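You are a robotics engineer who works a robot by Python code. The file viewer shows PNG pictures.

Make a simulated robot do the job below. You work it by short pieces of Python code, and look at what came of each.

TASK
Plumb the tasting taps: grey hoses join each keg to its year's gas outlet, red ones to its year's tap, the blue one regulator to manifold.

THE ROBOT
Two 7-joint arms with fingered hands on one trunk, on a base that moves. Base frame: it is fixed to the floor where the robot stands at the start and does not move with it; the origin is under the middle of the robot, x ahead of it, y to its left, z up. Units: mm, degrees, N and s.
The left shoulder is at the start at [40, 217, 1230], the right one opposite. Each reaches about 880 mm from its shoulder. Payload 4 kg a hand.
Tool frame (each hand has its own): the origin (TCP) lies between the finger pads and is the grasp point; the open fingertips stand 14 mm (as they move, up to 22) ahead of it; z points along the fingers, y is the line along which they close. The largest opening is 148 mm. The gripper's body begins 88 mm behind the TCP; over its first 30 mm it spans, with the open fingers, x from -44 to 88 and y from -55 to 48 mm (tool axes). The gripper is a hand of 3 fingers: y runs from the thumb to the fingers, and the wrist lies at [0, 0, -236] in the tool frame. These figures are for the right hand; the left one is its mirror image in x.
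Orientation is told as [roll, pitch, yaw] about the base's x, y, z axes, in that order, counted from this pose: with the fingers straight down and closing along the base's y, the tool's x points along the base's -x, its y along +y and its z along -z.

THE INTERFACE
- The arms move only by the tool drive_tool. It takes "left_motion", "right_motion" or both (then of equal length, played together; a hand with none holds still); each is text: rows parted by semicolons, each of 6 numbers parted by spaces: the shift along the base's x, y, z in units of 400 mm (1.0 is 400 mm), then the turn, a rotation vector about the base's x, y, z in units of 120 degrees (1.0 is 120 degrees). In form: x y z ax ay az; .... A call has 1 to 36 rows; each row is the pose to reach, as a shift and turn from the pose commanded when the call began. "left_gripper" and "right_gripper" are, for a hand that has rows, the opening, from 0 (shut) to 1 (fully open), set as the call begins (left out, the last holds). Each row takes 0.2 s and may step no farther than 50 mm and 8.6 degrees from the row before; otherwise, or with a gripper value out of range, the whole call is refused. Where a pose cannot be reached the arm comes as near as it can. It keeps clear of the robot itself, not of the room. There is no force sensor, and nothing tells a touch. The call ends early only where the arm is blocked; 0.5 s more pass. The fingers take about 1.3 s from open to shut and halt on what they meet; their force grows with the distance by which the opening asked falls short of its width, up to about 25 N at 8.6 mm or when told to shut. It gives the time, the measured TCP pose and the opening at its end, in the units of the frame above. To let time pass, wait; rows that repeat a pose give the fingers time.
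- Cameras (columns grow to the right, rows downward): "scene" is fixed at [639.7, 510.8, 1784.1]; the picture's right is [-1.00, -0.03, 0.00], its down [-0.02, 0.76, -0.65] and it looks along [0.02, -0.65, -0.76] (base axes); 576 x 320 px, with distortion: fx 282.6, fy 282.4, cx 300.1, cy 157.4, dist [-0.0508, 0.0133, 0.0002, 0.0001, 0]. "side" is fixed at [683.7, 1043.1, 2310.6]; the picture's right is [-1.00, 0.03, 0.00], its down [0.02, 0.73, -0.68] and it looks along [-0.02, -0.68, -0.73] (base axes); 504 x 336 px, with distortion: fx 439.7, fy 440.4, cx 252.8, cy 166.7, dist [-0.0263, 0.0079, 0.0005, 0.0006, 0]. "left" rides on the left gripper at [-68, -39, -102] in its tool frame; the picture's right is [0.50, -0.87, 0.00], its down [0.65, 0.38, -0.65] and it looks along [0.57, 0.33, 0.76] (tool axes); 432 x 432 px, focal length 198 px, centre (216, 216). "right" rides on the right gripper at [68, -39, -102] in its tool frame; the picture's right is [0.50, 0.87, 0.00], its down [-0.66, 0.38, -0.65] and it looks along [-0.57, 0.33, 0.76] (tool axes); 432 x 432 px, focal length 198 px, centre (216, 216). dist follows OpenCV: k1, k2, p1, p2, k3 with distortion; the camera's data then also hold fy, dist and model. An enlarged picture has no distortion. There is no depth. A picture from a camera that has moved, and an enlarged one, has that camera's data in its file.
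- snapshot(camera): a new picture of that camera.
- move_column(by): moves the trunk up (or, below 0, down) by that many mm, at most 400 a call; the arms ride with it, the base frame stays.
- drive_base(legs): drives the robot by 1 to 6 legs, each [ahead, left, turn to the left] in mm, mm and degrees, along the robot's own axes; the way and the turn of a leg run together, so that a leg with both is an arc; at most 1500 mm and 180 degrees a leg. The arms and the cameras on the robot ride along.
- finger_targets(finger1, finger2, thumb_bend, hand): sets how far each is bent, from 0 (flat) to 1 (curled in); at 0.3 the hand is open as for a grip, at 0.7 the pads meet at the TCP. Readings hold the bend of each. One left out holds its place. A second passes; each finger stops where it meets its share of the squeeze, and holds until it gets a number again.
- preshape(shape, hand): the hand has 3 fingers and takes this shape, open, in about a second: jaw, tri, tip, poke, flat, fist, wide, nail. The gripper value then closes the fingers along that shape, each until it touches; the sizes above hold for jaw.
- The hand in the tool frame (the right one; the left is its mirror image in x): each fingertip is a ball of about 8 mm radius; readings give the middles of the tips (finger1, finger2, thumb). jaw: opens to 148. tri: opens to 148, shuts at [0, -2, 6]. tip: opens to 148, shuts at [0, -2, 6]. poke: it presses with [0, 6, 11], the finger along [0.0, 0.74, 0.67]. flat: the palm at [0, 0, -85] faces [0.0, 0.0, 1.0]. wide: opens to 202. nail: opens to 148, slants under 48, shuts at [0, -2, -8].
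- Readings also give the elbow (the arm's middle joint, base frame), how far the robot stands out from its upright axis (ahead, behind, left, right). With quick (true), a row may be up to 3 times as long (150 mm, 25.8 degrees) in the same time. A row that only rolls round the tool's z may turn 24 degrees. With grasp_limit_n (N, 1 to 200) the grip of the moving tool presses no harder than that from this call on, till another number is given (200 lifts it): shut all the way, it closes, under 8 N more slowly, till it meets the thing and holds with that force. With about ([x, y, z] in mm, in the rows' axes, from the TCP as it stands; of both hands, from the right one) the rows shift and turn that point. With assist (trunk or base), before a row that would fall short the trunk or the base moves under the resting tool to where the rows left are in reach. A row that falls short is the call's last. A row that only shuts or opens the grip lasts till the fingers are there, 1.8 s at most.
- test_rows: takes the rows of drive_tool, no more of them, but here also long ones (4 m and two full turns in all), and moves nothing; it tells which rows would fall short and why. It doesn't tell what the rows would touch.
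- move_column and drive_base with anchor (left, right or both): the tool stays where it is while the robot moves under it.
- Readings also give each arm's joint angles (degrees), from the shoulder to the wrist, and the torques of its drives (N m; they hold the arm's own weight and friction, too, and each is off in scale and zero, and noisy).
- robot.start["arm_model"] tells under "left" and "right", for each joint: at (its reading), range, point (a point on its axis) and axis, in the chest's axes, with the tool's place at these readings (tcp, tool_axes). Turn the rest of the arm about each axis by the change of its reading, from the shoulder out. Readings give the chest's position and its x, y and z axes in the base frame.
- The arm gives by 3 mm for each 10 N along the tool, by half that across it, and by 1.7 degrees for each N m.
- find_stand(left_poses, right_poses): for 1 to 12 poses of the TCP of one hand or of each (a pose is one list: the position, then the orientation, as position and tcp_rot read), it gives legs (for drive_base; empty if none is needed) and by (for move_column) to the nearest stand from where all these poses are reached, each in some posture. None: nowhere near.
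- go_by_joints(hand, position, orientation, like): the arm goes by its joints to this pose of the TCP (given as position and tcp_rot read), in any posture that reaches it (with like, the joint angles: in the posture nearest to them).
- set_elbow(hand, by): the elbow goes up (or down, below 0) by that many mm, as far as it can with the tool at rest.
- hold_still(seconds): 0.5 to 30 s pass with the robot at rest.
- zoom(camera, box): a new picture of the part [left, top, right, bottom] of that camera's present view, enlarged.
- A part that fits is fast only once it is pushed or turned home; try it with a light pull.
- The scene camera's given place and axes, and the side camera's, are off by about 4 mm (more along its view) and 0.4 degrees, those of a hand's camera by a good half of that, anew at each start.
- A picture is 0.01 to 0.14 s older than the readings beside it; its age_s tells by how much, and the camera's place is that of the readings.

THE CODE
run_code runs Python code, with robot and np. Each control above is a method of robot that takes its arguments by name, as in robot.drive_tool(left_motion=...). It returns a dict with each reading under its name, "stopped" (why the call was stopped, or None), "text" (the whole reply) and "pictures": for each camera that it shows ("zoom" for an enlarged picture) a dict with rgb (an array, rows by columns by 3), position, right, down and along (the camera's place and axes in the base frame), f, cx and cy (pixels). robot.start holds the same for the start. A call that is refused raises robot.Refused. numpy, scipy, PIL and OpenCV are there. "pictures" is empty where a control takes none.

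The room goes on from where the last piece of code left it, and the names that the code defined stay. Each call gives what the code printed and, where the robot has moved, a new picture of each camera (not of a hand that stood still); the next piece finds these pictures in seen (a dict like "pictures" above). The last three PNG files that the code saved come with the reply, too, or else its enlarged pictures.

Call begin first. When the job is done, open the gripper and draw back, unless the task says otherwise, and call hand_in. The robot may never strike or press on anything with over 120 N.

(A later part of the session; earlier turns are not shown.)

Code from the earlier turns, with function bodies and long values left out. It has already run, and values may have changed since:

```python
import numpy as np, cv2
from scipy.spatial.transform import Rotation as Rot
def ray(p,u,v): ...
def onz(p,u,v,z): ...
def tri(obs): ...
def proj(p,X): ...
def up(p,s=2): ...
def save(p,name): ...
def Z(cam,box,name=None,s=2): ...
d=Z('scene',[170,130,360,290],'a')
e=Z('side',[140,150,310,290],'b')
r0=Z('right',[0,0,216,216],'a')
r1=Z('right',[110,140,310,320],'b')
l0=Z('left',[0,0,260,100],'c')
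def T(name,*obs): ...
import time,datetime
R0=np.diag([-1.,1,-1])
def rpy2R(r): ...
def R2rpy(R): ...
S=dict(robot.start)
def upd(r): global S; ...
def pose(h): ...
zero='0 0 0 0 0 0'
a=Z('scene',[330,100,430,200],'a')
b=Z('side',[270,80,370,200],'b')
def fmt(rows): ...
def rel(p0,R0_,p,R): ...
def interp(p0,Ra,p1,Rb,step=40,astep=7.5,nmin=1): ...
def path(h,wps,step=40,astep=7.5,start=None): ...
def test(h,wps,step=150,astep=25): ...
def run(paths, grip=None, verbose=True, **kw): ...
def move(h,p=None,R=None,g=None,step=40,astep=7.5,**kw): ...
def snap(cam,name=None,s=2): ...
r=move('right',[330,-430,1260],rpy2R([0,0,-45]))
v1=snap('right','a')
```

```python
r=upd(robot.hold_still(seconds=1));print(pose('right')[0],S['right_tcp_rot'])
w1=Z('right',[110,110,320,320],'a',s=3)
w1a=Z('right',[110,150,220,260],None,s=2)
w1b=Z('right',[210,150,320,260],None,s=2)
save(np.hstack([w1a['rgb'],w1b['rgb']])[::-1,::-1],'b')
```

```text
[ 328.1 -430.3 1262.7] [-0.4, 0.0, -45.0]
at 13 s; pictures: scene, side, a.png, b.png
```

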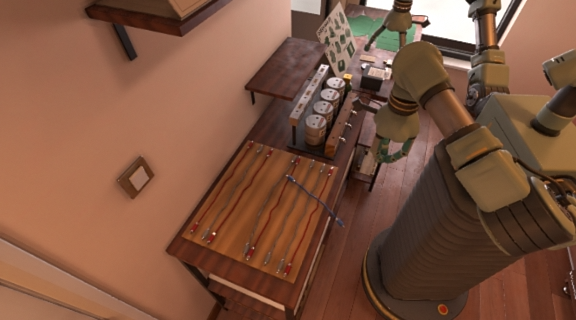

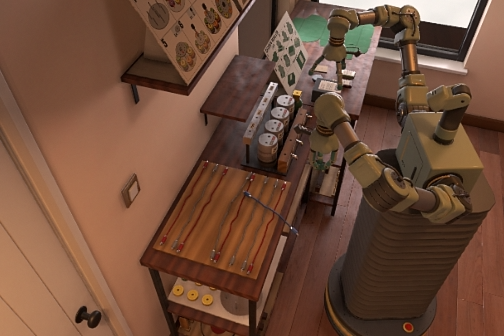

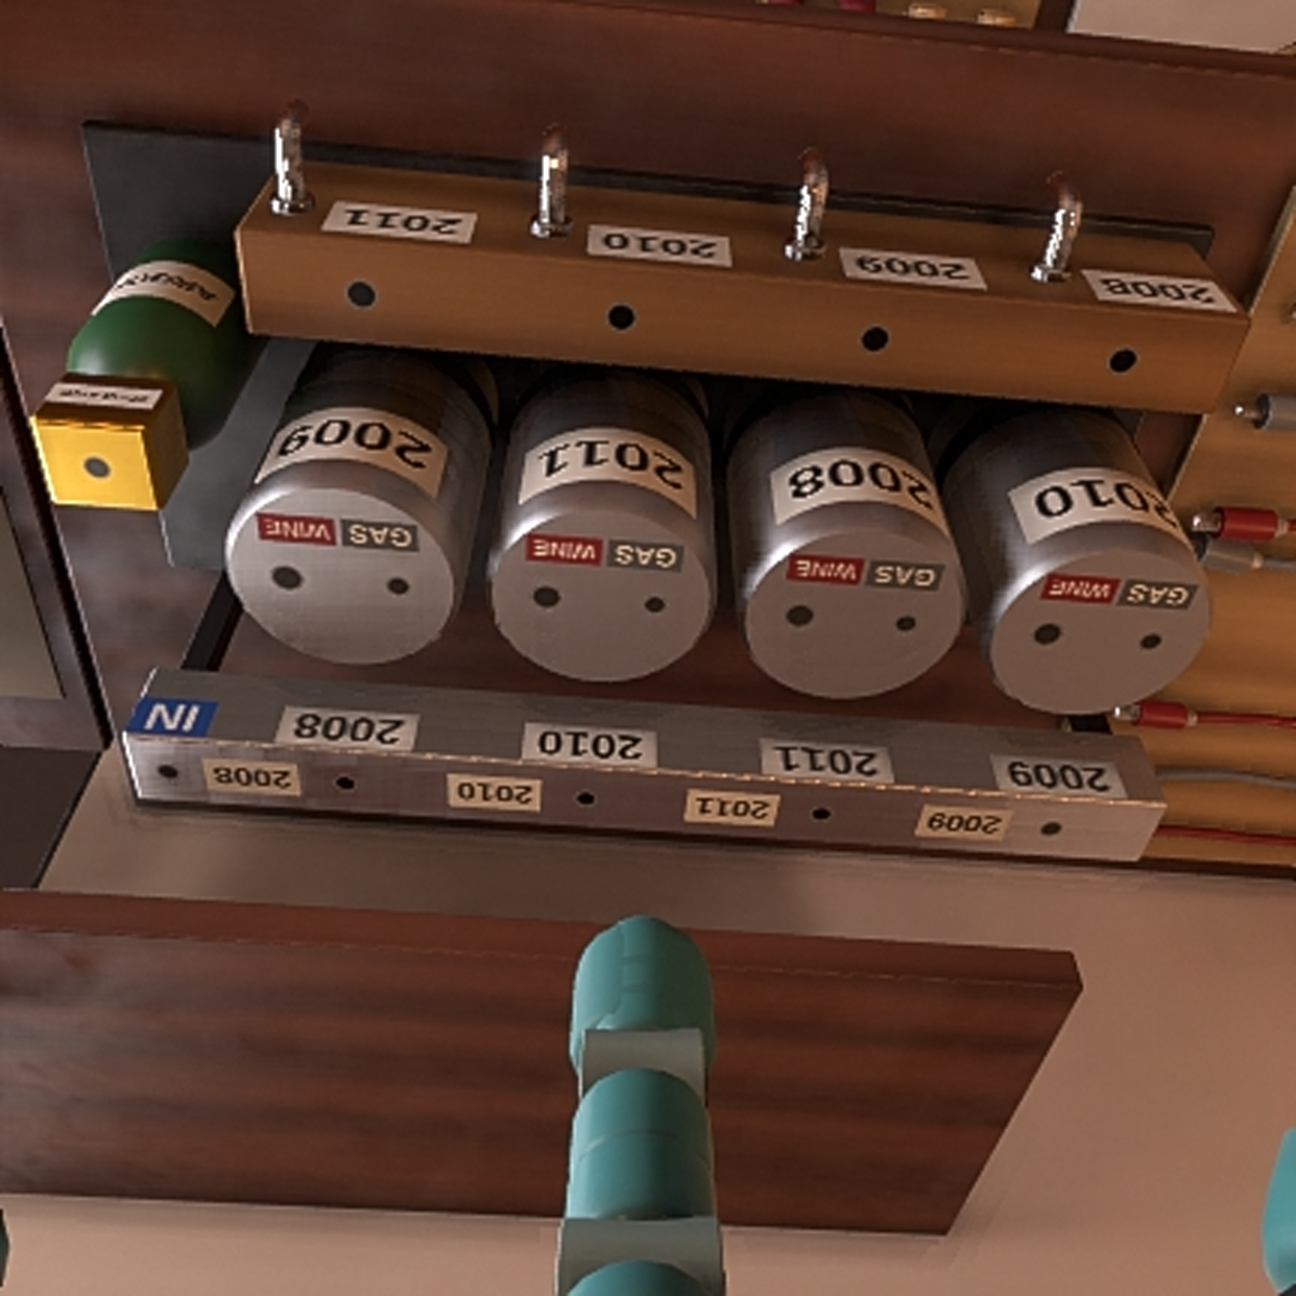

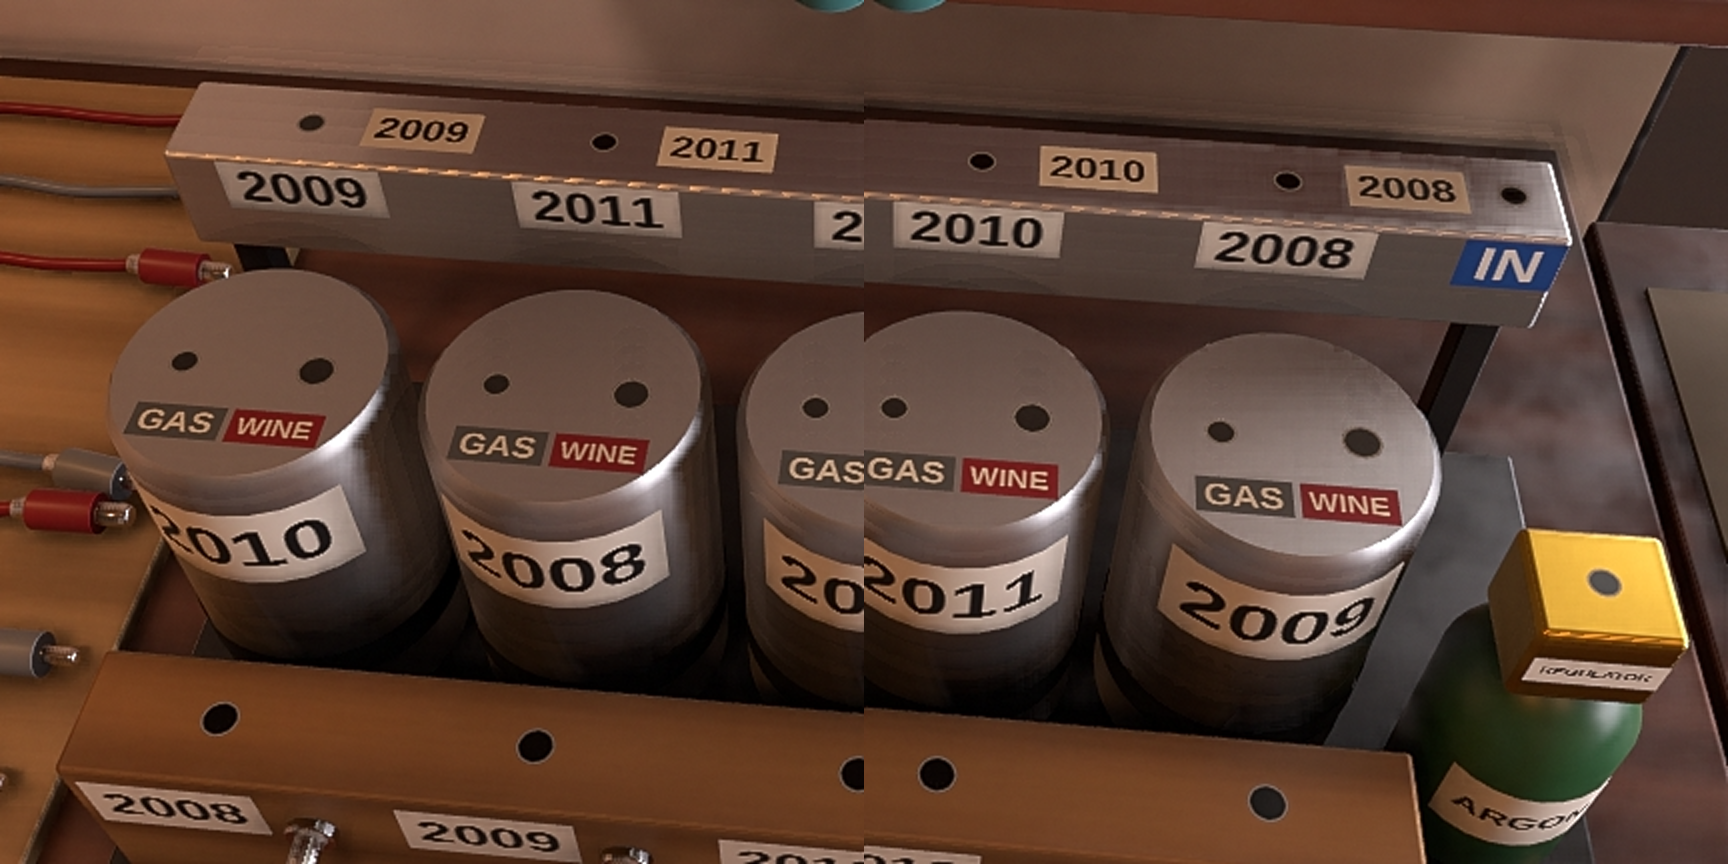

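```python
px1={'T3':(361,294),'T2':(621,317),'T1':(874,339),'T0':(1123,360),'R':(97,467),'K3w':(286,577),'K3g':(398,585),'K2w':(546,596),'K2g':(654,604),'K1w':(799,615),'K1g':(905,623),'K0w':(1046,633),'K0g':(1150,641),'Min':(168,771),'M3':(345,782),'M2':(585,798),'M1':(821,813),'M0':(1051,828)}
for k,o in {'T0':(647,661),'T1':(471,502),'T2':(236,289),'K0w':(463,805),'K1g':(346,724),'K2g':(85,546)}.items():
    T(k,(w1,*px1[k]),(r0,*o))
move('right',[340,-330,1240],rpy2R([0,-12,-60]))
upd(robot.hold_still(seconds=0.6))
w2=Z('right',[70,70,360,360],'a',s=3)
```

```text
T0 [ 496.9 -300.3  958.2] [0.8, 0.8]
T1 [ 468.3 -385.8  953.8] [1.0, 1.0]
T2 [ 437.3 -472.1  952.7] [1.0, 1.0]
K0w [ 565.7 -345.3 1018.3] [0.5, 0.5]
K1g [ 549.3 -394.5 1016.6] [0.5, 0.5]
K2g [ 518.9 -481.2 1015.3] [0.9, 0.9]
right at [ 339.8 -330.3 1239.9] [0.7, -11.9, -59.9] err 0.4 mm 0.7 deg gap 147.9 J [-5.2, 136.0, 28.8, 122.8, -83.6, 98.7, 164.1]
at 15 s; pictures: scene, right, side, a.png
```

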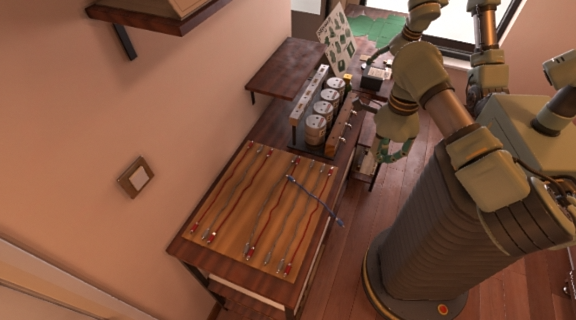

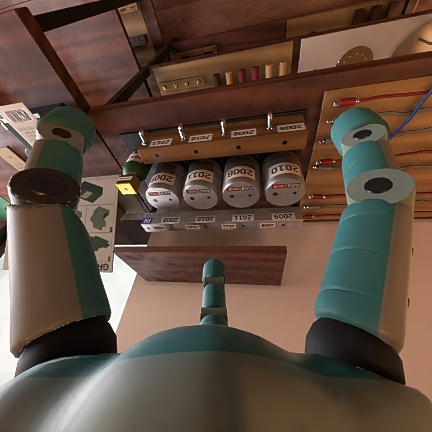

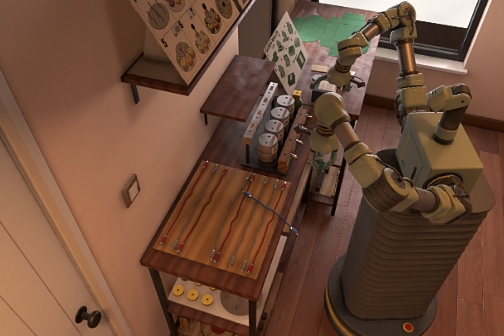

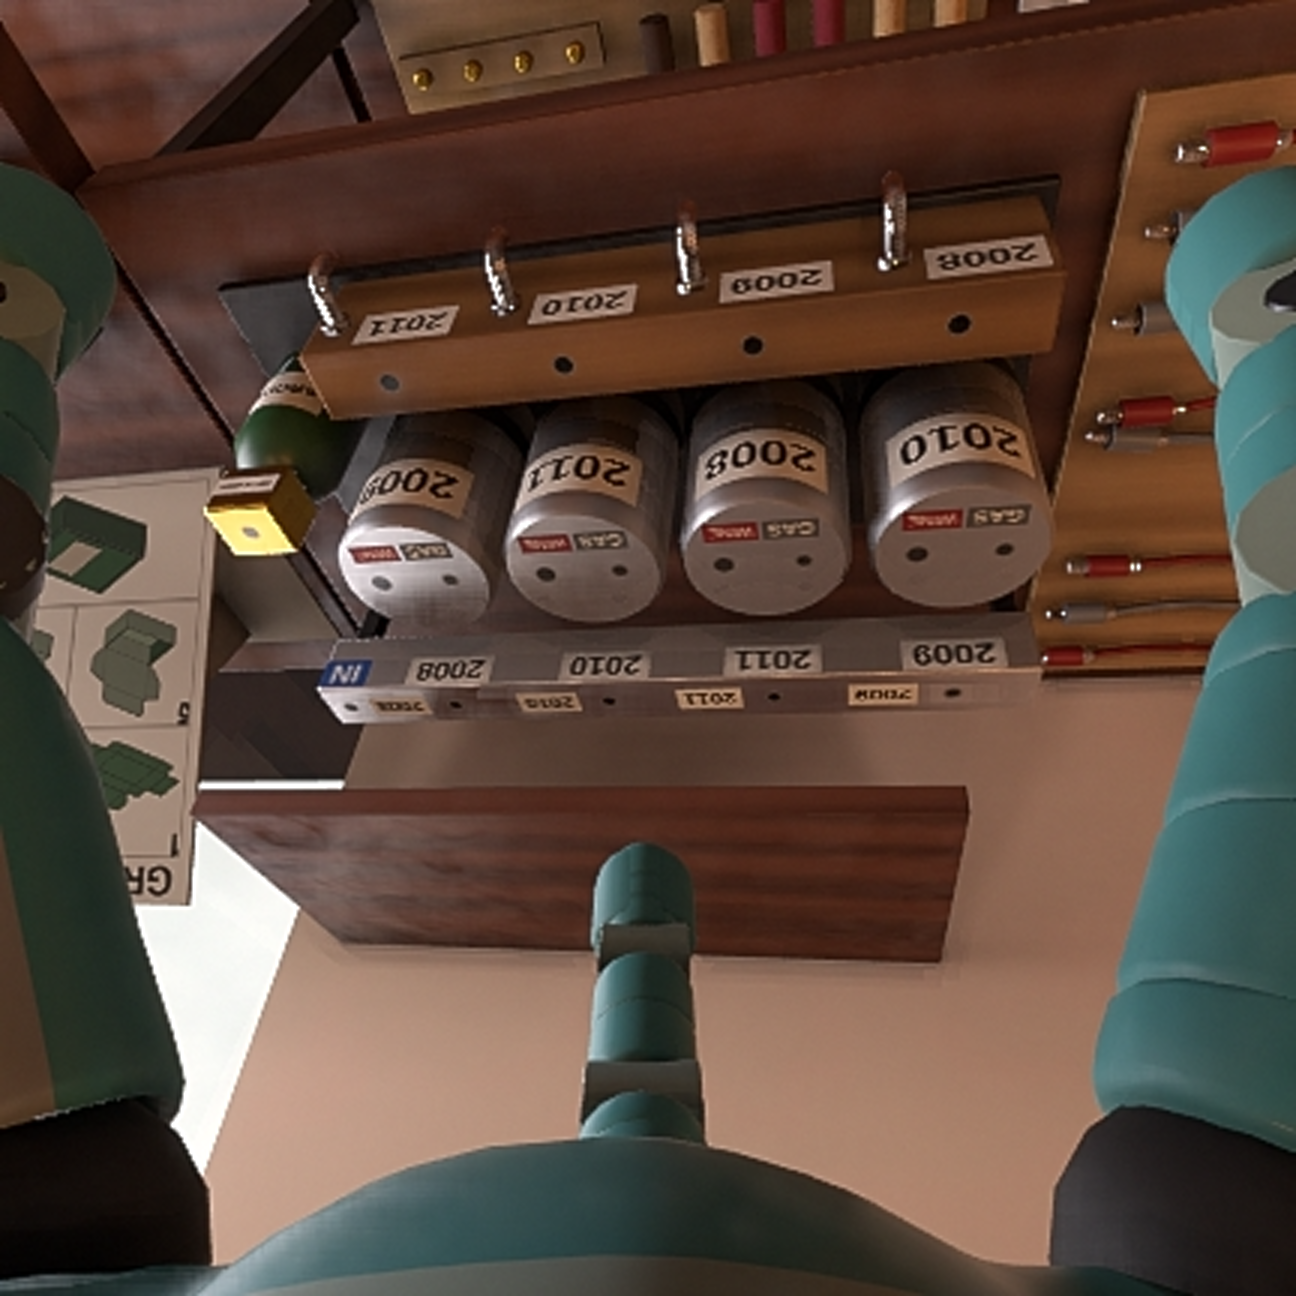

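```python
px2={'T3':(390,383),'T2':(564,365),'T1':(753,345),'T0':(959,323),'R':(251,532),'K3w':(381,583),'K3g':(450,579),'K2w':(546,573),'K2g':(620,570),'K1w':(723,565),'K1g':(804,560),'K0w':(916,554),'K0g':(1004,549),'Min':(350,707),'M3':(455,704),'M2':(609,701),'M1':(774,697),'M0':(952,692)}
H={}
for k in px1: H[k]=T(k,(w1,*px1[k]),(w2,*px2[k]))
T('shelf top corner',(w1,1083,985),(w2,968,810))
T('shelf low corner',(w1,1076,953),(w2,967,788))
T('shelf back',(w1,947,1234),(w2,941,960))
T('board corner',(r1,442,129),(w2,1141,93))
T('red0 body',(r1,461,219),(w2,1243,144))
T('r far',(r1,158,437),(w2,1106,565))
```

```text
T3 [ 408.8 -563.   939.9] [0.3, 0.3]
T2 [ 441.3 -473.8  940.4] [0.4, 0.4]
T1 [ 473.9 -385.   940.2] [0.4, 0.4]
T0 [ 504.9 -296.2  942.4] [0.6, 0.6]
R [ 422.7 -657.5  997. ] [0.6, 0.6]
K3w [ 477.7 -609.9 1006.1] [0.6, 0.6]
K3g [ 491.7 -571.8 1005.9] [0.6, 0.6]
K2w [ 510.7 -521.  1005.3] [0.7, 0.7]
K2g [ 524.6 -483.2 1005.7] [0.4, 0.4]
K1w [ 542.  -431.9 1007.5] [0.4, 0.4]
K1g [ 556.7 -394.2 1006.4] [0.5, 0.5]
K0w [ 574.3 -343.5 1007.3] [0.4, 0.4]
K0g [ 588.6 -305.7 1007. ] [0.5, 0.5]
Min [ 535.5 -681.6 1032.4] [0.8, 0.8]
M3 [ 559.7 -618.2 1031.4] [0.7, 0.7]
M2 [ 592.8 -529.7 1031.4] [0.5, 0.5]
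M1 [ 623.9 -440.4 1032.6] [0.5, 0.5]
M0 [ 656.1 -352.1 1032.5] [0.6, 0.6]
shelf top corner [ 674.7 -355.8 1093.3] [1.1, 1.1]
shelf low corner [ 673.8 -354.9 1080.5] [0.4, 0.4]
shelf back [ 875.4 -427.9 1091.3] [1.2, 1.2]
board corner [ 503.7 -193.5  813.1] [0.9, 0.9]
red0 body [ 549.  -154.2  817.6] [1.1, 1.1]
r far [ 857.8 -261.4  796.6] [1.6, 1.6]
at 15 s; pictures: none, as the robot has not moved
```

```python
ang=np.radians(-20.1);U=np.array([np.cos(ang),np.sin(ang),0]);V=np.array([-np.sin(ang),np.cos(ang),0]);W=np.array([0,0,1.]);TB=np.c_[U,V,W]
def tw(q): return TB@np.array(q,float)
def wt(p): return TB.T@np.array(p,float)
def projN(p,X):
    d=np.asarray(X,float)-p['position'];z=d@p['along'];x=d@p['right']/z;y=d@p['down']/z
    if 'dist' in p:
        k1,k2,p1,p2,k3=p['dist'];r2=x*x+y*y;s=1+k1*r2+k2*r2*r2
        x,y=x*s+2*p1*x*y+p2*(r2+2*x*x),y*s+p1*(r2+2*y*y)+2*p2*x*y
    return np.stack([p['cx']+p['f']*x,p['cy']+p.get('fy',p['f'])*y],-1)
def ortho(p,C,hx,hy=None,res=8,ex=None,ey=None):
    hy=hy or hx;ex=-V if ex is None else ex;ey=-U if ey is None else ey
    xs=np.arange(-int(hx*res),int(hx*res)+1)/res;ys=np.arange(-int(hy*res),int(hy*res)+1)/res
    X=np.array(C,float)+xs[None,:,None]*ex+ys[:,None,None]*ey
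    uv=projN(p,X).astype(np.float32)
    return cv2.remap(p['rgb'],uv[...,0],uv[...,1],cv2.INTER_CUBIC),X
def hrad(k): return 4.7 if k[0]=='T' or k[-1]=='w' else (4.2 if k in('R','Min') else 3.7)
def findhole(p,C,rad,search=8,res=8):
    im,X=ortho(p,C,search+rad+3,res=res)
    g=np.log(im.astype(np.float32).sum(2)+30)
    n=int((rad+2.5)*res);yy,xx=np.mgrid[-n:n+1,-n:n+1]/res;rr=np.hypot(xx,yy)
    t=np.clip((rr-rad)/0.8,-1,1).astype(np.float32);m=(rr<rad+2.5).astype(np.float32)
    t=(t-(t*m).sum()/m.sum())*m
    num=cv2.matchTemplate(g,t,cv2.TM_CCORR)
    s1=cv2.matchTemplate(g,m,cv2.TM_CCORR);s2=cv2.matchTemplate(g*g,m,cv2.TM_CCORR)
    var=np.maximum(s2-s1*s1/m.sum(),0)+m.sum()*0.03**2
    sc=num/np.sqrt(var*(t*t).sum())
    j,i=np.unravel_index(np.argmax(sc),sc.shape)
    return X[j+n,i+n],float(sc[j,i]),im
def view(h,box=None):
    p=Z(h,box or [0,0,432,432],None,s=1);p['tcp']=pose(h);p['hand']=h;return p
def holes_in(h,keys=None,search=8,thr=0.8):
    full=robot.snapshot(camera=h)['pictures'][h];out={}
    keys=keys or list(H)
    uv={k:proj(full,H[k]) for k in keys if (H[k]-full['position'])@full['along']>30}
    todo=[k for k in uv if 15<uv[k][0]<417 and 15<uv[k][1]<330]
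    while todo:
        k0=min(todo,key=lambda k:uv[k][0]);grp=[k for k in todo if uv[k][0]-uv[k0][0]<70 and abs(uv[k][1]-uv[k0][1])<70]
        while np.ptp([uv[k][1] for k in grp])>80: grp.remove(max(grp,key=lambda k:abs(uv[k][1]-uv[k0][1])))
        c=(np.min([uv[k] for k in grp],0)+np.max([uv[k] for k in grp],0))/2;c=np.clip(c,60,372)
        z=Z(h,[c[0]-60,c[1]-60,c[0]+60,c[1]+60],None,s=1)
        for k in grp:
            X,sc,im=findhole(z,H[k],hrad(k),search);todo.remove(k)
            if sc>thr:
                d=X-z['position'];out[k]=(d@z['right']/(d@z['along']),d@z['down']/(d@z['along']),sc)
    return {'cam':{k:full[k] for k in('position','right','down','along')},'obs':out,'hand':h,'tcp':pose(h),'full':full}
VW=[]
o=holes_in('right');VW.append(o);print(len(o['obs']),{k:round(v[2],2) for k,v in o['obs'].items()})
for q,rp in [([520,-330,1190],[0,0,-45]),([520,-200,1190],[0,0,-50]),([540,-420,1190],[0,5,-20]),([560,-420,1200],[0,10,10]),([600,-350,1220],[10,15,-30]),([470,-300,1150],[-10,-10,-45])]:
    move('right',tw(q),rpy2R(rp));upd(robot.hold_still(seconds=0.5))
    o=holes_in('right');VW.append(o);print(len(o['obs']),{k:round(v[2],2) for k,v in o['obs'].items()})
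save(np.vstack([np.hstack([v['full']['rgb'] for v in VW[1:4]]),np.hstack([v['full']['rgb'] for v in VW[4:7]])]),'a')
```

```text
17 {'T2': 0.94, 'R': 0.95, 'K3w': 0.82, 'K3g': 0.95, 'K2w': 0.95, 'Min': 0.96, 'M3': 0.88, 'K2g': 0.96, 'K1w': 0.96, 'K1g': 0.94, 'K0w': 0.96, 'M2': 0.91, 'M1': 0.89, 'T1': 0.93, 'T0': 0.92, 'K0g': 0.96, 'M0': 0.97}
right at [ 374.7 -488.  1192. ] [-0.1, -0.2, -45.1] err 2.1 mm 0.2 deg gap 147.9 J [-6.3, 122.9, 9.5, 98.4, -90.9, 105.3, 114.1]
17 {'T3': 0.91, 'R': 0.97, 'K3w': 0.93, 'K3g': 0.96, 'M3': 0.87, 'K2w': 0.93, 'K2g': 0.94, 'K1w': 0.93, 'M2': 0.92, 'M1': 0.93, 'T2': 0.94, 'T1': 0.95, 'K1g': 0.94, 'K0w': 0.95, 'K0g': 0.93, 'M0': 0.98, 'T0': 0.95}
right at [ 421.2 -366.2 1190.3] [-0.3, -0.1, -50.0] err 1.7 mm 0.3 deg gap 147.9 J [-22.1, 132.7, 27.0, 103.2, -81.5, 96.3, 139.2]
15 {'K3w': 0.85, 'K3g': 0.94, 'K2w': 0.93, 'M3': 0.94, 'T2': 0.91, 'T1': 0.94, 'K2g': 0.95, 'K1w': 0.94, 'K1g': 0.94, 'M2': 0.91, 'M1': 0.92, 'K0w': 0.94, 'K0g': 0.96, 'M0': 0.98, 'T0': 0.94}
right at [ 364.1 -579.5 1190.6] [0.3, 4.9, -20.1] err 1.5 mm 0.3 deg gap 147.9 J [-10.1, 123.4, 1.8, 79.3, -91.3, 112.1, 65.5]
17 {'K3w': 0.93, 'K3g': 0.93, 'Min': 0.83, 'M3': 0.9, 'T3': 0.9, 'R': 0.87, 'K2w': 0.93, 'K2g': 0.94, 'K1w': 0.95, 'K1g': 0.94, 'M1': 0.94, 'T2': 0.91, 'T1': 0.94, 'T0': 0.94, 'K0w': 0.96, 'K0g': 0.97, 'M0': 0.98}
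right at [ 380.3 -586.7 1198.1] [-0.2, 10.1, 10.2] err 2.3 mm 0.3 deg gap 147.9 J [-19.9, 129.2, 4.0, 71.8, -91.1, 115.2, 29.9]
14 {'K3w': 0.94, 'M3': 0.88, 'T3': 0.92, 'K3g': 0.93, 'K2w': 0.95, 'K2g': 0.94, 'K1w': 0.98, 'M2': 0.91, 'M1': 0.96, 'T0': 0.88, 'K0w': 0.97, 'K0g': 0.98, 'T2': 0.94, 'T1': 0.94}
right at [ 443.7 -535.2 1222.6] [10.0, 15.0, -30.3] err 2.7 mm 0.3 deg gap 147.9 J [-36.9, 135.6, 8.2, 46.9, -75.6, 131.2, 51.5]
17 {'T3': 0.92, 'K3w': 0.94, 'K3g': 0.94, 'Min': 0.88, 'M3': 0.95, 'T1': 0.94, 'K2w': 0.95, 'K2g': 0.93, 'K1w': 0.97, 'K1g': 0.97, 'M2': 0.93, 'M1': 0.97, 'T2': 0.92, 'K0w': 0.97, 'K0g': 0.98, 'M0': 0.98, 'T0': 0.88}
right at [ 336.6 -444.  1147.7] [-10.0, -10.2, -44.8] err 2.9 mm 0.3 deg gap 147.9 J [-4.7, 128.1, 6.8, 123.2, -97.4, 93.9, 142.3]
13 {'R': 0.94, 'K3w': 0.94, 'K3g': 0.96, 'Min': 0.87, 'M3': 0.93, 'K2w': 0.96, 'K2g': 0.93, 'K1w': 0.94, 'M1': 0.89, 'T2': 0.91, 'T1': 0.89, 'K1g': 0.94, 'K0w': 0.91}
at 29 s; pictures: scene, right, side, a.png
```

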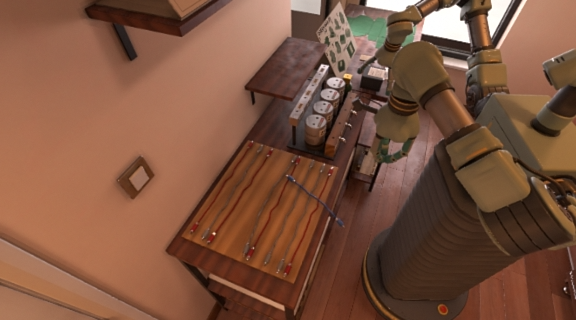

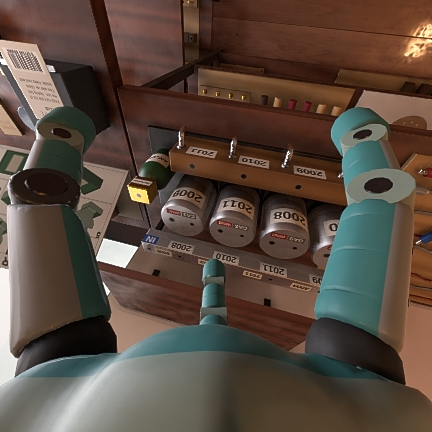

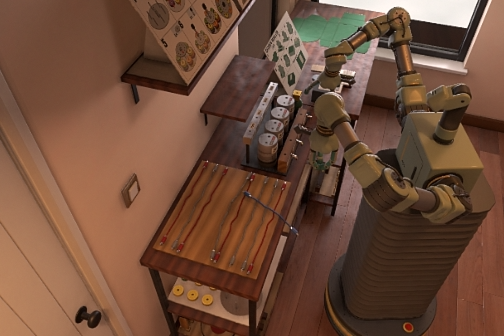

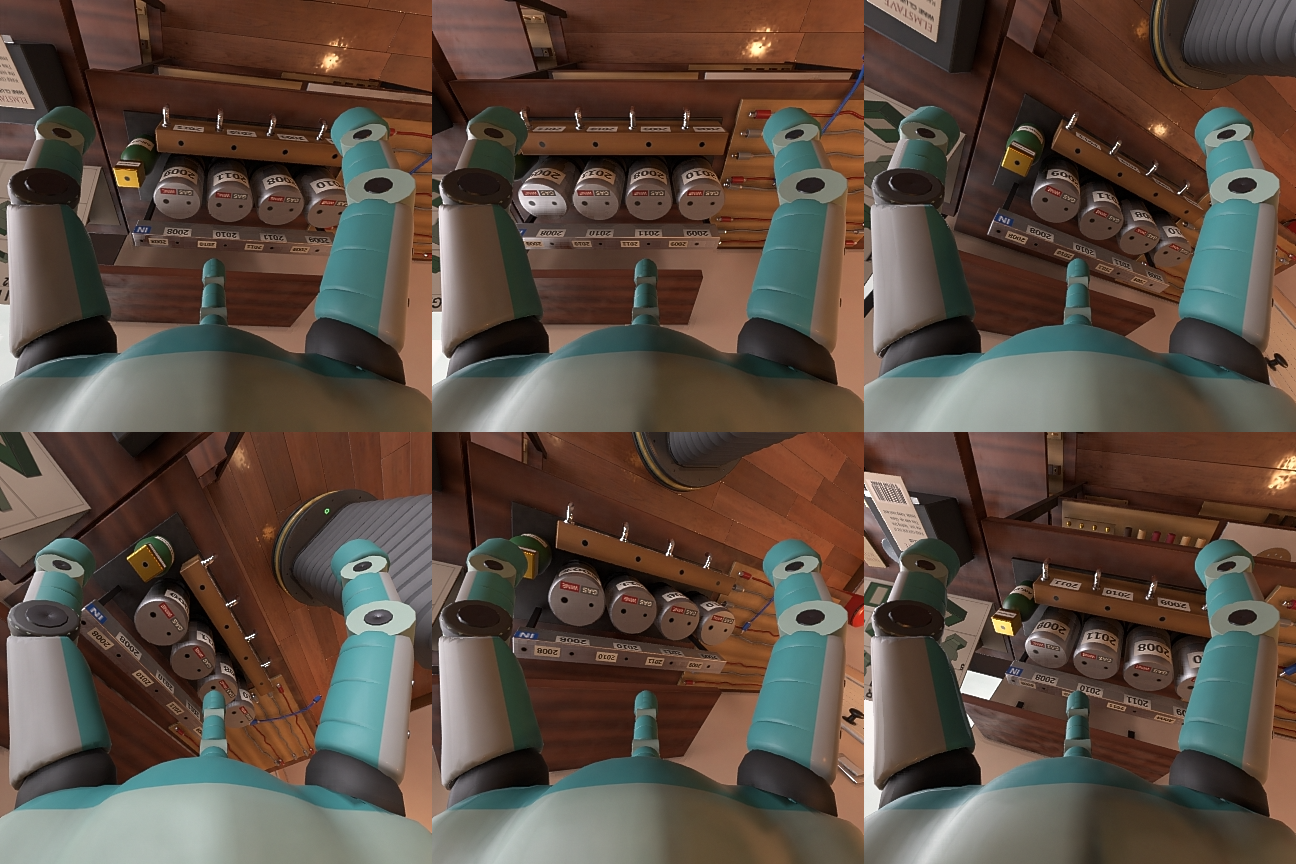

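```python
from scipy.optimize import least_squares
def camR(c):
    M=np.c_[c['right'],c['down'],c['along']];u_,s_,vt=np.linalg.svd(M);return u_@vt
keys=list(H)
def BA(VW,hands=('right',),sp=1.2,sr=0.2,so=0.0006):
    nk=len(keys);nh=len(hands)
    def unpack(x): return x[:3*nk].reshape(-1,3),x[3*nk:3*nk+6*nh].reshape(-1,6),x[3*nk+6*nh:].reshape(-1,6)
    def f(x,ret=False):
        P,he,dv=unpack(x);res=[];info=[]
        for i,v in enumerate(VW):
            e=he[hands.index(v['hand'])];Rc=camR(v['cam']);pc=v['cam']['position']+Rc@e[:3];Rc=Rc@Rot.from_rotvec(e[3:],degrees=True).as_matrix()
            D=Rot.from_rotvec(dv[i,3:],degrees=True).as_matrix();t=v['tcp'][0];pc=t+D@(pc-t)+dv[i,:3];Rc=D@Rc
            for k,o in v['obs'].items():
                d=Rc.T@(P[keys.index(k)]-pc);r_=np.array([d[0]/d[2]-o[0],d[1]/d[2]-o[1]])/so;res+=list(r_);info.append((i,k,np.linalg.norm(r_)))
        if ret:return info
        return np.r_[res,(he/[2.5,2.5,2.5,.25,.25,.25]).ravel(),(dv/[sp,sp,sp,sr,sr,sr]).ravel()]
    x0=np.r_[np.array([H[k] for k in keys]).ravel(),np.zeros(6*nh+6*len(VW))]
    s=least_squares(f,x0,loss='soft_l1',f_scale=2)
    return unpack(s.x),f(s.x,True)
(P,he,dv),info=BA(VW)
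print('he',he.round(2));print(dv.round(2));print('rms',np.sqrt(np.mean([i[2]**2 for i in info])),[(i[0],i[1],round(i[2],1)) for i in info if i[2]>2.5])
for k,p in zip(keys,P):print(k,wt(p).round(1))
```

```text
he [[ 0.26  2.24  1.21 -0.1   0.1  -0.06]]
[[ 0.1   0.26  0.1  -0.03 -0.01 -0.01]
 [-0.13 -0.12 -0.19  0.01 -0.04 -0.02]
 [ 0.35 -0.39  0.28 -0.06 -0.02  0.07]
 [-0.18 -0.29 -0.05 -0.1  -0.    0.03]
 [-0.25  0.68 -0.48  0.04  0.1   0.01]
 [ 0.55 -0.11  0.2   0.03 -0.05  0.01]
 [-0.42 -0.01  0.12  0.07  0.02 -0.05]]
rms 0.2280895961170344 []
T3 [ 579.6 -386.6  943.5]
T2 [ 579.6 -292.3  943.4]
T1 [ 579.5 -198.   943.5]
T0 [ 579.4 -103.8  943.5]
R [ 624.7 -469.8 1000.8]
K3w [ 660.9 -406.6 1008.7]
K3g [ 660.8 -366.5 1008.7]
K2w [ 660.8 -312.3 1008.7]
K2g [ 660.7 -272.2 1008.7]
K1w [ 660.7 -218.1 1008.7]
K1g [ 660.7 -177.9 1008.8]
K0w [ 660.7 -123.8 1008.7]
K0g [ 660.6  -83.8 1008.7]
Min [ 741.3 -454.7 1033.8]
M3 [ 741.1 -386.5 1033.9]
M2 [ 741.1 -292.2 1033.7]
M1 [ 740.9 -198.  1033.8]
M0 [ 740.9 -103.7 1033.8]
at 29 s; pictures: none, as the robot has not moved
```

```python
for k,p in zip(keys,P):H[k]=p
HE={'right':he[0].copy(),'left':np.zeros(6)}
move('right',tw([400,-480,1220]),rpy2R([0,0,-10]))
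print(wt(pose('left')[0]))
print(test('left',[(tw([450,150,1250]),rpy2R([0,0,95])),(tw([500,-60,1200]),rpy2R([0,0,170])),(tw([520,-150,1190]),rpy2R([0,0,190]))]))
```

```text
right at [ 209.7 -588.1 1219.5] [-0.1, 0.3, -10.0] err 1.1 mm 0.3 deg gap 147.9 J [30.6, 132.4, -32.7, 99.8, -88.9, 108.4, 51.7]
[ 387.88662573  230.86181057 1283.2       ]
left hand would fall short: row 8, 9 (row 8: the arm would meet the robot's body; short by 32.0 mm and 11.0 degrees; no clear posture reaches the last pose from here; it does with the base 0.0 mm ahead and -200.0 to the left; it does with the tool turned by [-30.0, -5.0, 0.0] degrees about the base axes; with assist the robot looks for a place from which the rows are in reach)
left fingertips at the last pose, as now bent (base frame): [[432.0, -323.0, 1185.0], [442.0, -321.0, 1185.0], [436.0, -314.0, 1185.0]]
at 32 s; pictures: scene, right, side
```

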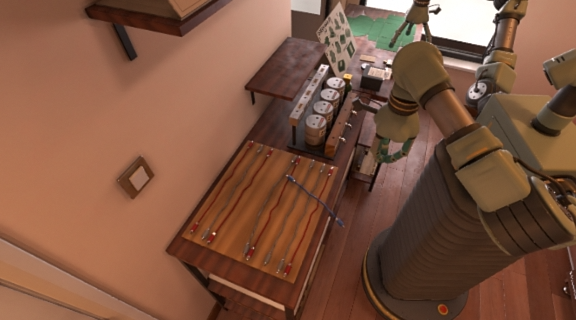

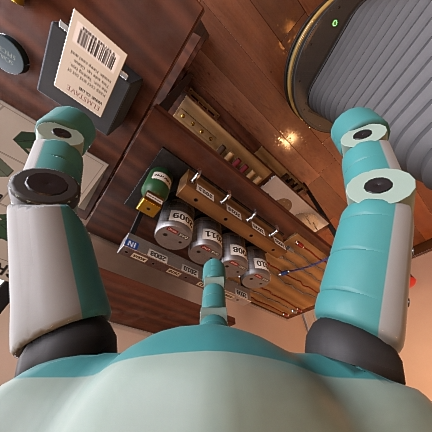

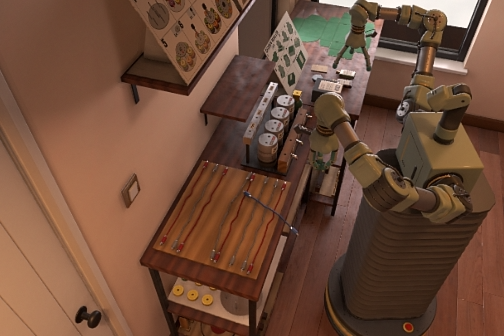

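```python
move('right',[330,-330,1230],rpy2R([0,0,0]))
r=upd(robot.drive_base(legs=[[0,0,-20.1],[0,-150,0]]));print(r['text'])
o=holes_in('right');print(len(o['obs']));o_after=o
print(test('left',[(tw([450,0,1250]),rpy2R([0,0,85])),(tw([500,-60,1200]),rpy2R([0,0,170])),(tw([520,-150,1190]),rpy2R([0,0,190]))]))
```

```text
right at [ 332.9 -331.  1229.6] [0.1, 0.0, 0.0] err 3.1 mm 0.1 deg gap 147.9 J [-3.4, 135.4, 19.8, 118.2, -72.6, 95.3, 94.7]
t: 37.0
left_position: [389.5, -221.3, 1284.0]
left_tcp_rot: [0.3, 0.0, -20.5]
left_finger_gap: 0.1
left_shape: jaw
left_bend: [0.71, 0.71, 0.7]
left_fingertips: [[-4.8, 3.3, 6.2], [4.5, 2.8, 5.3], [0.1, -5.2, 6.2]]
left_joint angles: [127.1, 21.8, -91.4, 87.0, -102.8, 130.1, -68.1]
left_joint torques: [13.88, 0.91, 5.3, -2.08, -0.05, 0.26, 0.22]
left_elbow: [360.2, 50.8, 1438.5]
right_position: [141.7, -570.7, 1227.9]
right_tcp_rot: [0.4, -0.3, -20.5]
right_finger_gap: 147.9
right_shape: jaw
right_bend: [0.3, 0.3, 0.3]
right_fingertips: [[70.1, 41.4, 5.9], [-71.0, 40.8, 5.7], [-0.6, -82.3, 5.9]]
right_joint angles: [-3.4, 135.3, 19.8, 118.1, -72.5, 95.3, 94.6]
right_joint torques: [6.0, 9.82, 4.07, -2.72, 0.13, -0.06, 0.0]
right_elbow: [-138.2, -606.4, 1495.2]
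trunk travel left (down, up): [-400.0, 106.0]
robot x, y, heading: [-52.2, -141.0, -20.4]
stands out: [538.0, 276.0, 385.0, 551.0]
chest position: [-50.4, -147.3, 1228.8]
chest axes: [[0.9362, -0.3514, -0.0035], [0.3514, 0.9362, 0.0029], [0.0023, -0.0039, 1.0]]
13
left hand would fall short: row 9, 10 (row 9: joint 7 at its end (1 is at the shoulder); short by 5.0 mm and 63.0 degrees; another posture of the arm reaches the last pose; with assist the robot looks for a place from which the rows are in reach)
left fingertips at the last pose, as now bent (base frame): [[434.0, -322.0, 1184.0], [444.0, -320.0, 1184.0], [438.0, -313.0, 1184.0]]
at 37 s; pictures: scene, right, left, side, 100_zoom.png, 101_zoom.png
```

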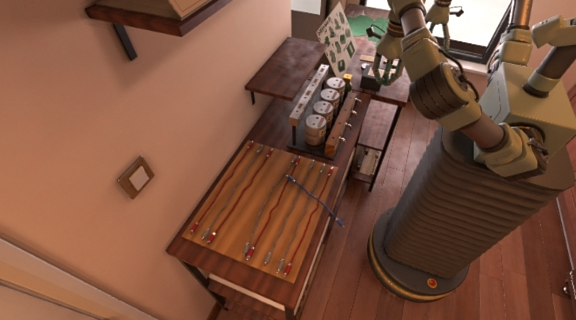

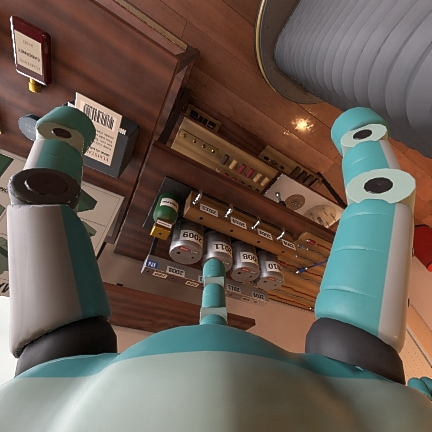

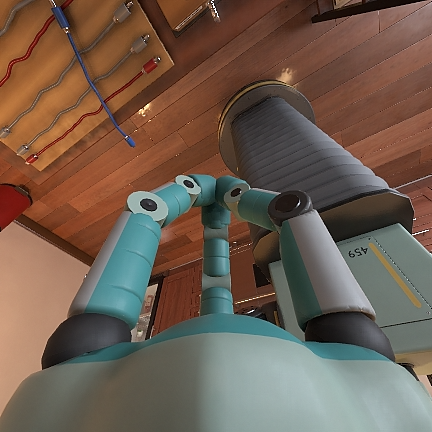

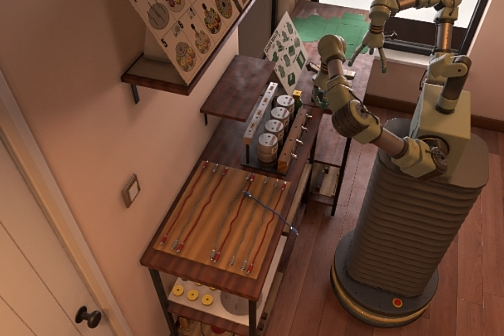

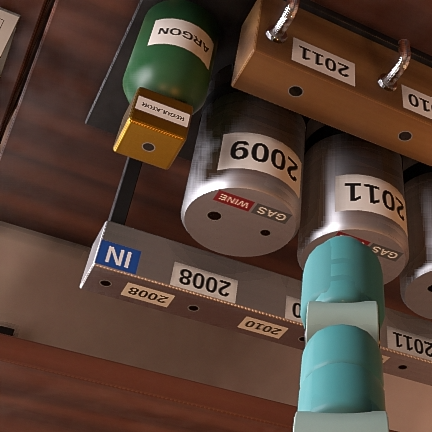

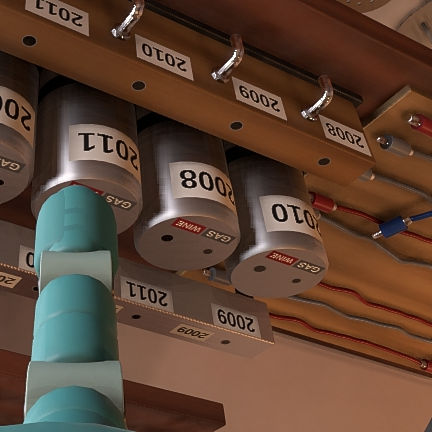

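```python
AM=robot.start['arm_model']
def fk(h,q,chest=None,pts=False):
    m=AM[h];R=np.eye(3);t=np.zeros(3);PP=[];AX=[]
    for i in range(7):
        ax=np.array(m['axis'][i]);ax=ax/np.linalg.norm(ax);pt=np.array(m['point'][i])
        PP.append(R@pt+t);AX.append(R@ax)
        Ri=Rot.from_rotvec(ax*np.radians(q[i]-m['at'][i])).as_matrix()
        t=t+R@(pt-Ri@pt);R=R@Ri
    p=R@np.array(m['tcp'])+t;Rt=R@np.array(m['tool_axes']).T
    cp,cR=chest if chest is not None else (np.array(S['chest position']),np.array(S['chest axes']).T)
    if pts:return cp+cR@p,cR@Rt,[cp+cR@x for x in PP],[cR@x for x in AX]
    return cp+cR@p,cR@Rt
for h in('left','right'):
    p,R=fk(h,S[h+'_joint angles']);print(p-pose(h)[0],np.degrees(Rot.from_matrix(R@pose(h)[1].T).magnitude()))
print(S['chest axes'])
def corr(p,h=None):
    # apply the hand-eye correction to a picture dict
    h=h or p['hand'];e=HE[h];q=dict(p);Rc=camR(p);q['position']=np.array(p['position'])+Rc@e[:3];Rc=Rc@Rot.from_rotvec(e[3:],degrees=True).as_matrix()
    q['right'],q['down'],q['along']=Rc.T;return q
def fitoff(v):
    c=corr(v['cam'],v['hand']);Rc=camR(c);ctr=tw([660,-250,1000])
    def f(x):
        D=Rot.from_rotvec(x[3:],degrees=True).as_matrix();res=[]
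        for k,o in v['obs'].items():
            d=Rc.T@(ctr+D@(H[k]-ctr)+tw(x[:3])-c['position']);res+=[(d[0]/d[2]-o[0])/0.0004,(d[1]/d[2]-o[1])/0.0004]
        return np.r_[res,x[:3]/10,x[3:]/0.5]
    s=least_squares(f,np.zeros(6),loss='soft_l1');return s.x,np.sqrt(np.mean(s.fun[:-6]**2))
print(fitoff(o_after))
for v in VW:print(fitoff(v)[0].round(2))
```

```text
[-3.34584882  1.62036273  2.34190176] 0.23017177041455467
[-4.69674397  2.17791159  3.38197027] 0.13949217119622767
[[0.9362, -0.3514, -0.0035], [0.3514, 0.9362, 0.0029], [0.0023, -0.0039, 1.0]]
(array([ 0.68957208,  0.85130413, -1.20543896, -0.00269049,  0.02447956,
        0.11733353]), np.float64(0.16223496496619255))
[-0.09 -0.16 -0.17  0.04  0.01  0.01]
[-0.05  0.12  0.07 -0.01  0.05  0.01]
[-0.65  0.24 -0.42  0.05  0.01 -0.08]
[ 0.04  0.59  0.25  0.11  0.01 -0.03]
[ 0.85 -0.6   0.65 -0.04 -0.1  -0.01]
[-0.71 -0.25 -0.32 -0.03  0.05 -0.01]
[ 0.46  0.19 -0.05 -0.07 -0.03  0.05]
at 37 s; pictures: none, as the robot has not moved
```

```python
GAP={'right':210.,'left':-30.}
def ori(h,az,t,gap=None):
    # az: table-frame azimuth that the hose gap faces; t>0: fingers point along az (gap up)
    gam=np.radians(GAP[h] if gap is None else gap);a=np.radians(az);t=np.radians(t)
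    f=tw([np.cos(a),np.sin(a),0]);z=-W*np.cos(t)+f*np.sin(t);g=W*np.sin(t)+f*np.cos(t);n=np.cross(z,g)
    x=g*np.cos(gam)-n*np.sin(gam);y=np.cross(z,x);return np.c_[x,y,z]
def ik(h,p,R,q0,chest=None,w=0.02):
    rg=np.array(AM[h]['range']);q0=np.clip(q0,rg[:,0]+1,rg[:,1]-1)
    def f(q):
        pp,RR=fk(h,q,chest);return np.r_[pp-p,Rot.from_matrix(RR@R.T).as_rotvec(degrees=True)*4,(q-q0)*w]
    s=least_squares(f,q0,bounds=(rg[:,0]+.5,rg[:,1]-.5));return s.x,np.linalg.norm(s.fun[:6])
print(R2rpy(ori('right',0,0)),R2rpy(ori('left',0,0)))
qr,e=ik('right',tw([450,-400,1200]),ori('right',0,0),np.array(S['right_joint angles']));print(qr.round(),e, wt(fk('right',qr,pts=True)[2][3]))
rng=np.random.default_rng(0);rg=np.array(AM['left']['range'])
for s3 in(1,-1):
  for s5 in (1,-1):
    for s6 in (1,-1):
      for s7 in(1,-1):
        q0=qr*[1,1,s3,1,s5,s6,s7];p,R=fk('left',q0);print(s3,s5,s6,s7,wt(p).round(),R2rpy(R).round())
```

```text
[0.  0.  9.9] [  0.    0.  129.9]
[-33. 146.  40. 100. -73.  91.  73.] 0.009881111347934448 [ 224.99386192 -559.03506409 1481.60212389]
1 1 1 1 [ 454.   84. 1201.] [ -0.  -0. 129.]
1 1 1 -1 [ 454.   83. 1201.] [  0.  -0. -17.]
1 1 -1 1 [ 399. -115. 1554.] [-121.  -16.  -26.]
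1 1 -1 -1 [ 399. -115. 1554.] [121. -13. 137.]
1 -1 1 1 [ 448.  -78. 1609.] [148. -31. 118.]
1 -1 1 -1 [ 448.  -78. 1609.] [-173.   43. -102.]
1 -1 -1 1 [ 642.  222. 1412.] [ 79.  57. -83.]
1 -1 -1 -1 [ 642.  222. 1412.] [-84. -23. 104.]
-1 1 1 1 [ 148.  446. 1117.] [ -42.  -39. -154.]
-1 1 1 -1 [ 148.  446. 1117.] [54. 13. 51.]
-1 1 -1 1 [ 509.  268. 1185.] [-73.  10.  32.]
-1 1 -1 -1 [ 509.  268. 1185.] [  67.  -42. -135.]
-1 -1 1 1 [ 553.  320. 1231.] [  77.  -65. -122.]
-1 -1 1 -1 [ 553.  320. 1231.] [  63.   78. -161.]
-1 -1 -1 1 [ 315.  646. 1294.] [-118.   68.  139.]
-1 -1 -1 -1 [ 315.  646. 1294.] [-125.  -72. -161.]
at 37 s; pictures: none, as the robot has not moved
```

```python
move('right',tw([340,-500,1320]),ori('right',0,0))
q,e=ik('right',tw([380,-480,1300]),ori('right',0,0),np.array([120,35,-100,90,-100,120,70.]));print(q.round(),e,wt(fk('right',q,pts=True)[2][3]))
try:
    r=upd(robot.go_by_joints(hand='right',position=list(tw([380,-480,1300])),orientation=list(R2rpy(ori('right',0,0))),like=list(q)));print(r['text'])
except robot.Refused as ex: print(ex)
```

```text
right at [ 148.6 -584.5 1321.7] [-0.2, 0.1, 10.0] err 2.8 mm 0.2 deg gap 147.9 J [-4.1, 138.1, 27.2, 100.6, -79.0, 117.8, 47.3]
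[ 147.   52. -114.   98. -107.  139.   51.] 0.006762294546604272 [ 178.01484907 -641.85088563 1430.49504645]
it found no way there; nothing moved
at 39 s; pictures: scene, right, side
```

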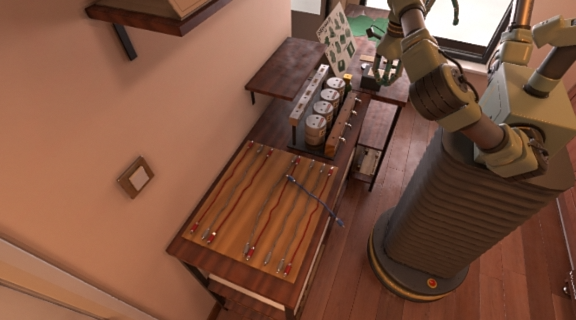

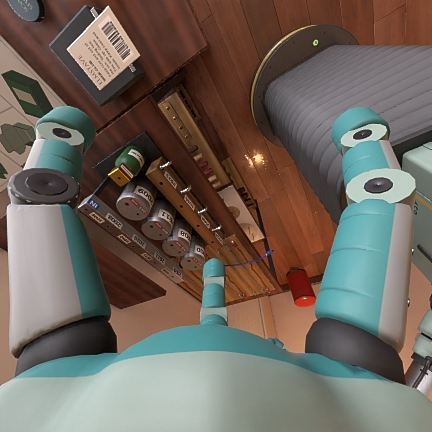

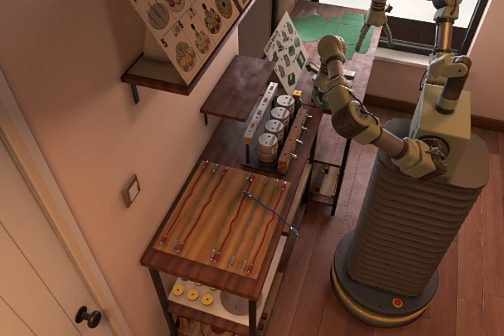

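```python
qs=[[-4,138,27,100,-79,118,47],[15,112,25,105,-90,95,47],[80,85,-40,105,-95,95,47],[130,65,-95,100,-100,115,50],[140,45,-105,98,-105,130,55]]
for q in qs:
    p,R,PP,_=fk('right',q,pts=True);print(q,wt(p).round(),R2rpy(R).round(),'elbow',wt(PP[3]).round(),'wrist',wt(PP[5]).round())
```

```text
[-4, 138, 27, 100, -79, 118, 47] [ 337. -498. 1327.] [-0. -0.  9.] elbow [  82. -603. 1509.] wrist [ 335. -498. 1563.]
[15, 112, 25, 105, -90, 95, 47] [ 390. -579. 1358.] [-20. -37.  26.] elbow [  22. -702. 1382.] wrist [ 241. -620. 1536.]
[80, 85, -40, 105, -95, 95, 47] [ 438. -560. 1274.] [ -2. -51.  22.] elbow [  89. -731. 1245.] wrist [ 296. -674. 1424.]
[130, 65, -95, 100, -100, 115, 50] [ 439. -481. 1269.] [  3. -24.  22.] elbow [ 175. -688. 1346.] wrist [ 379. -555. 1484.]
[140, 45, -105, 98, -105, 130, 55] [ 420. -417. 1301.] [-5. -4. 20.] elbow [ 220. -608. 1440.] wrist [ 396. -412. 1535.]
at 39 s; pictures: none, as the robot has not moved
```

```python
def gj(h,q=None,p=None,R=None):
    if p is None:p,R=fk(h,q)
    try:
        kw={} if q is None else {'like':[float(x) for x in q]}
        r=upd(robot.go_by_joints(hand=h,position=[float(x) for x in p],orientation=[float(x) for x in R2rpy(R)],**kw));print(r['stopped'],wt(pose(h)[0]).round(),S[h+'_joint angles']);return True
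    except robot.Refused as ex: print('refused',ex);return False
for q in qs[1:]:
    if not gj('right',q):break
```

```text
None [ 391. -577. 1358.] [16.7, 113.0, 23.3, 105.5, -88.5, 94.0, 47.3]
None [ 438. -560. 1274.] [76.0, 84.6, -34.1, 105.6, -96.4, 97.1, 47.3]
None [ 439. -483. 1266.] [128.1, 65.7, -91.4, 100.9, -101.5, 117.0, 49.8]
None [ 420. -420. 1298.] [140.4, 45.5, -104.2, 98.6, -105.3, 131.2, 54.8]
at 47 s; pictures: scene, right, side
```

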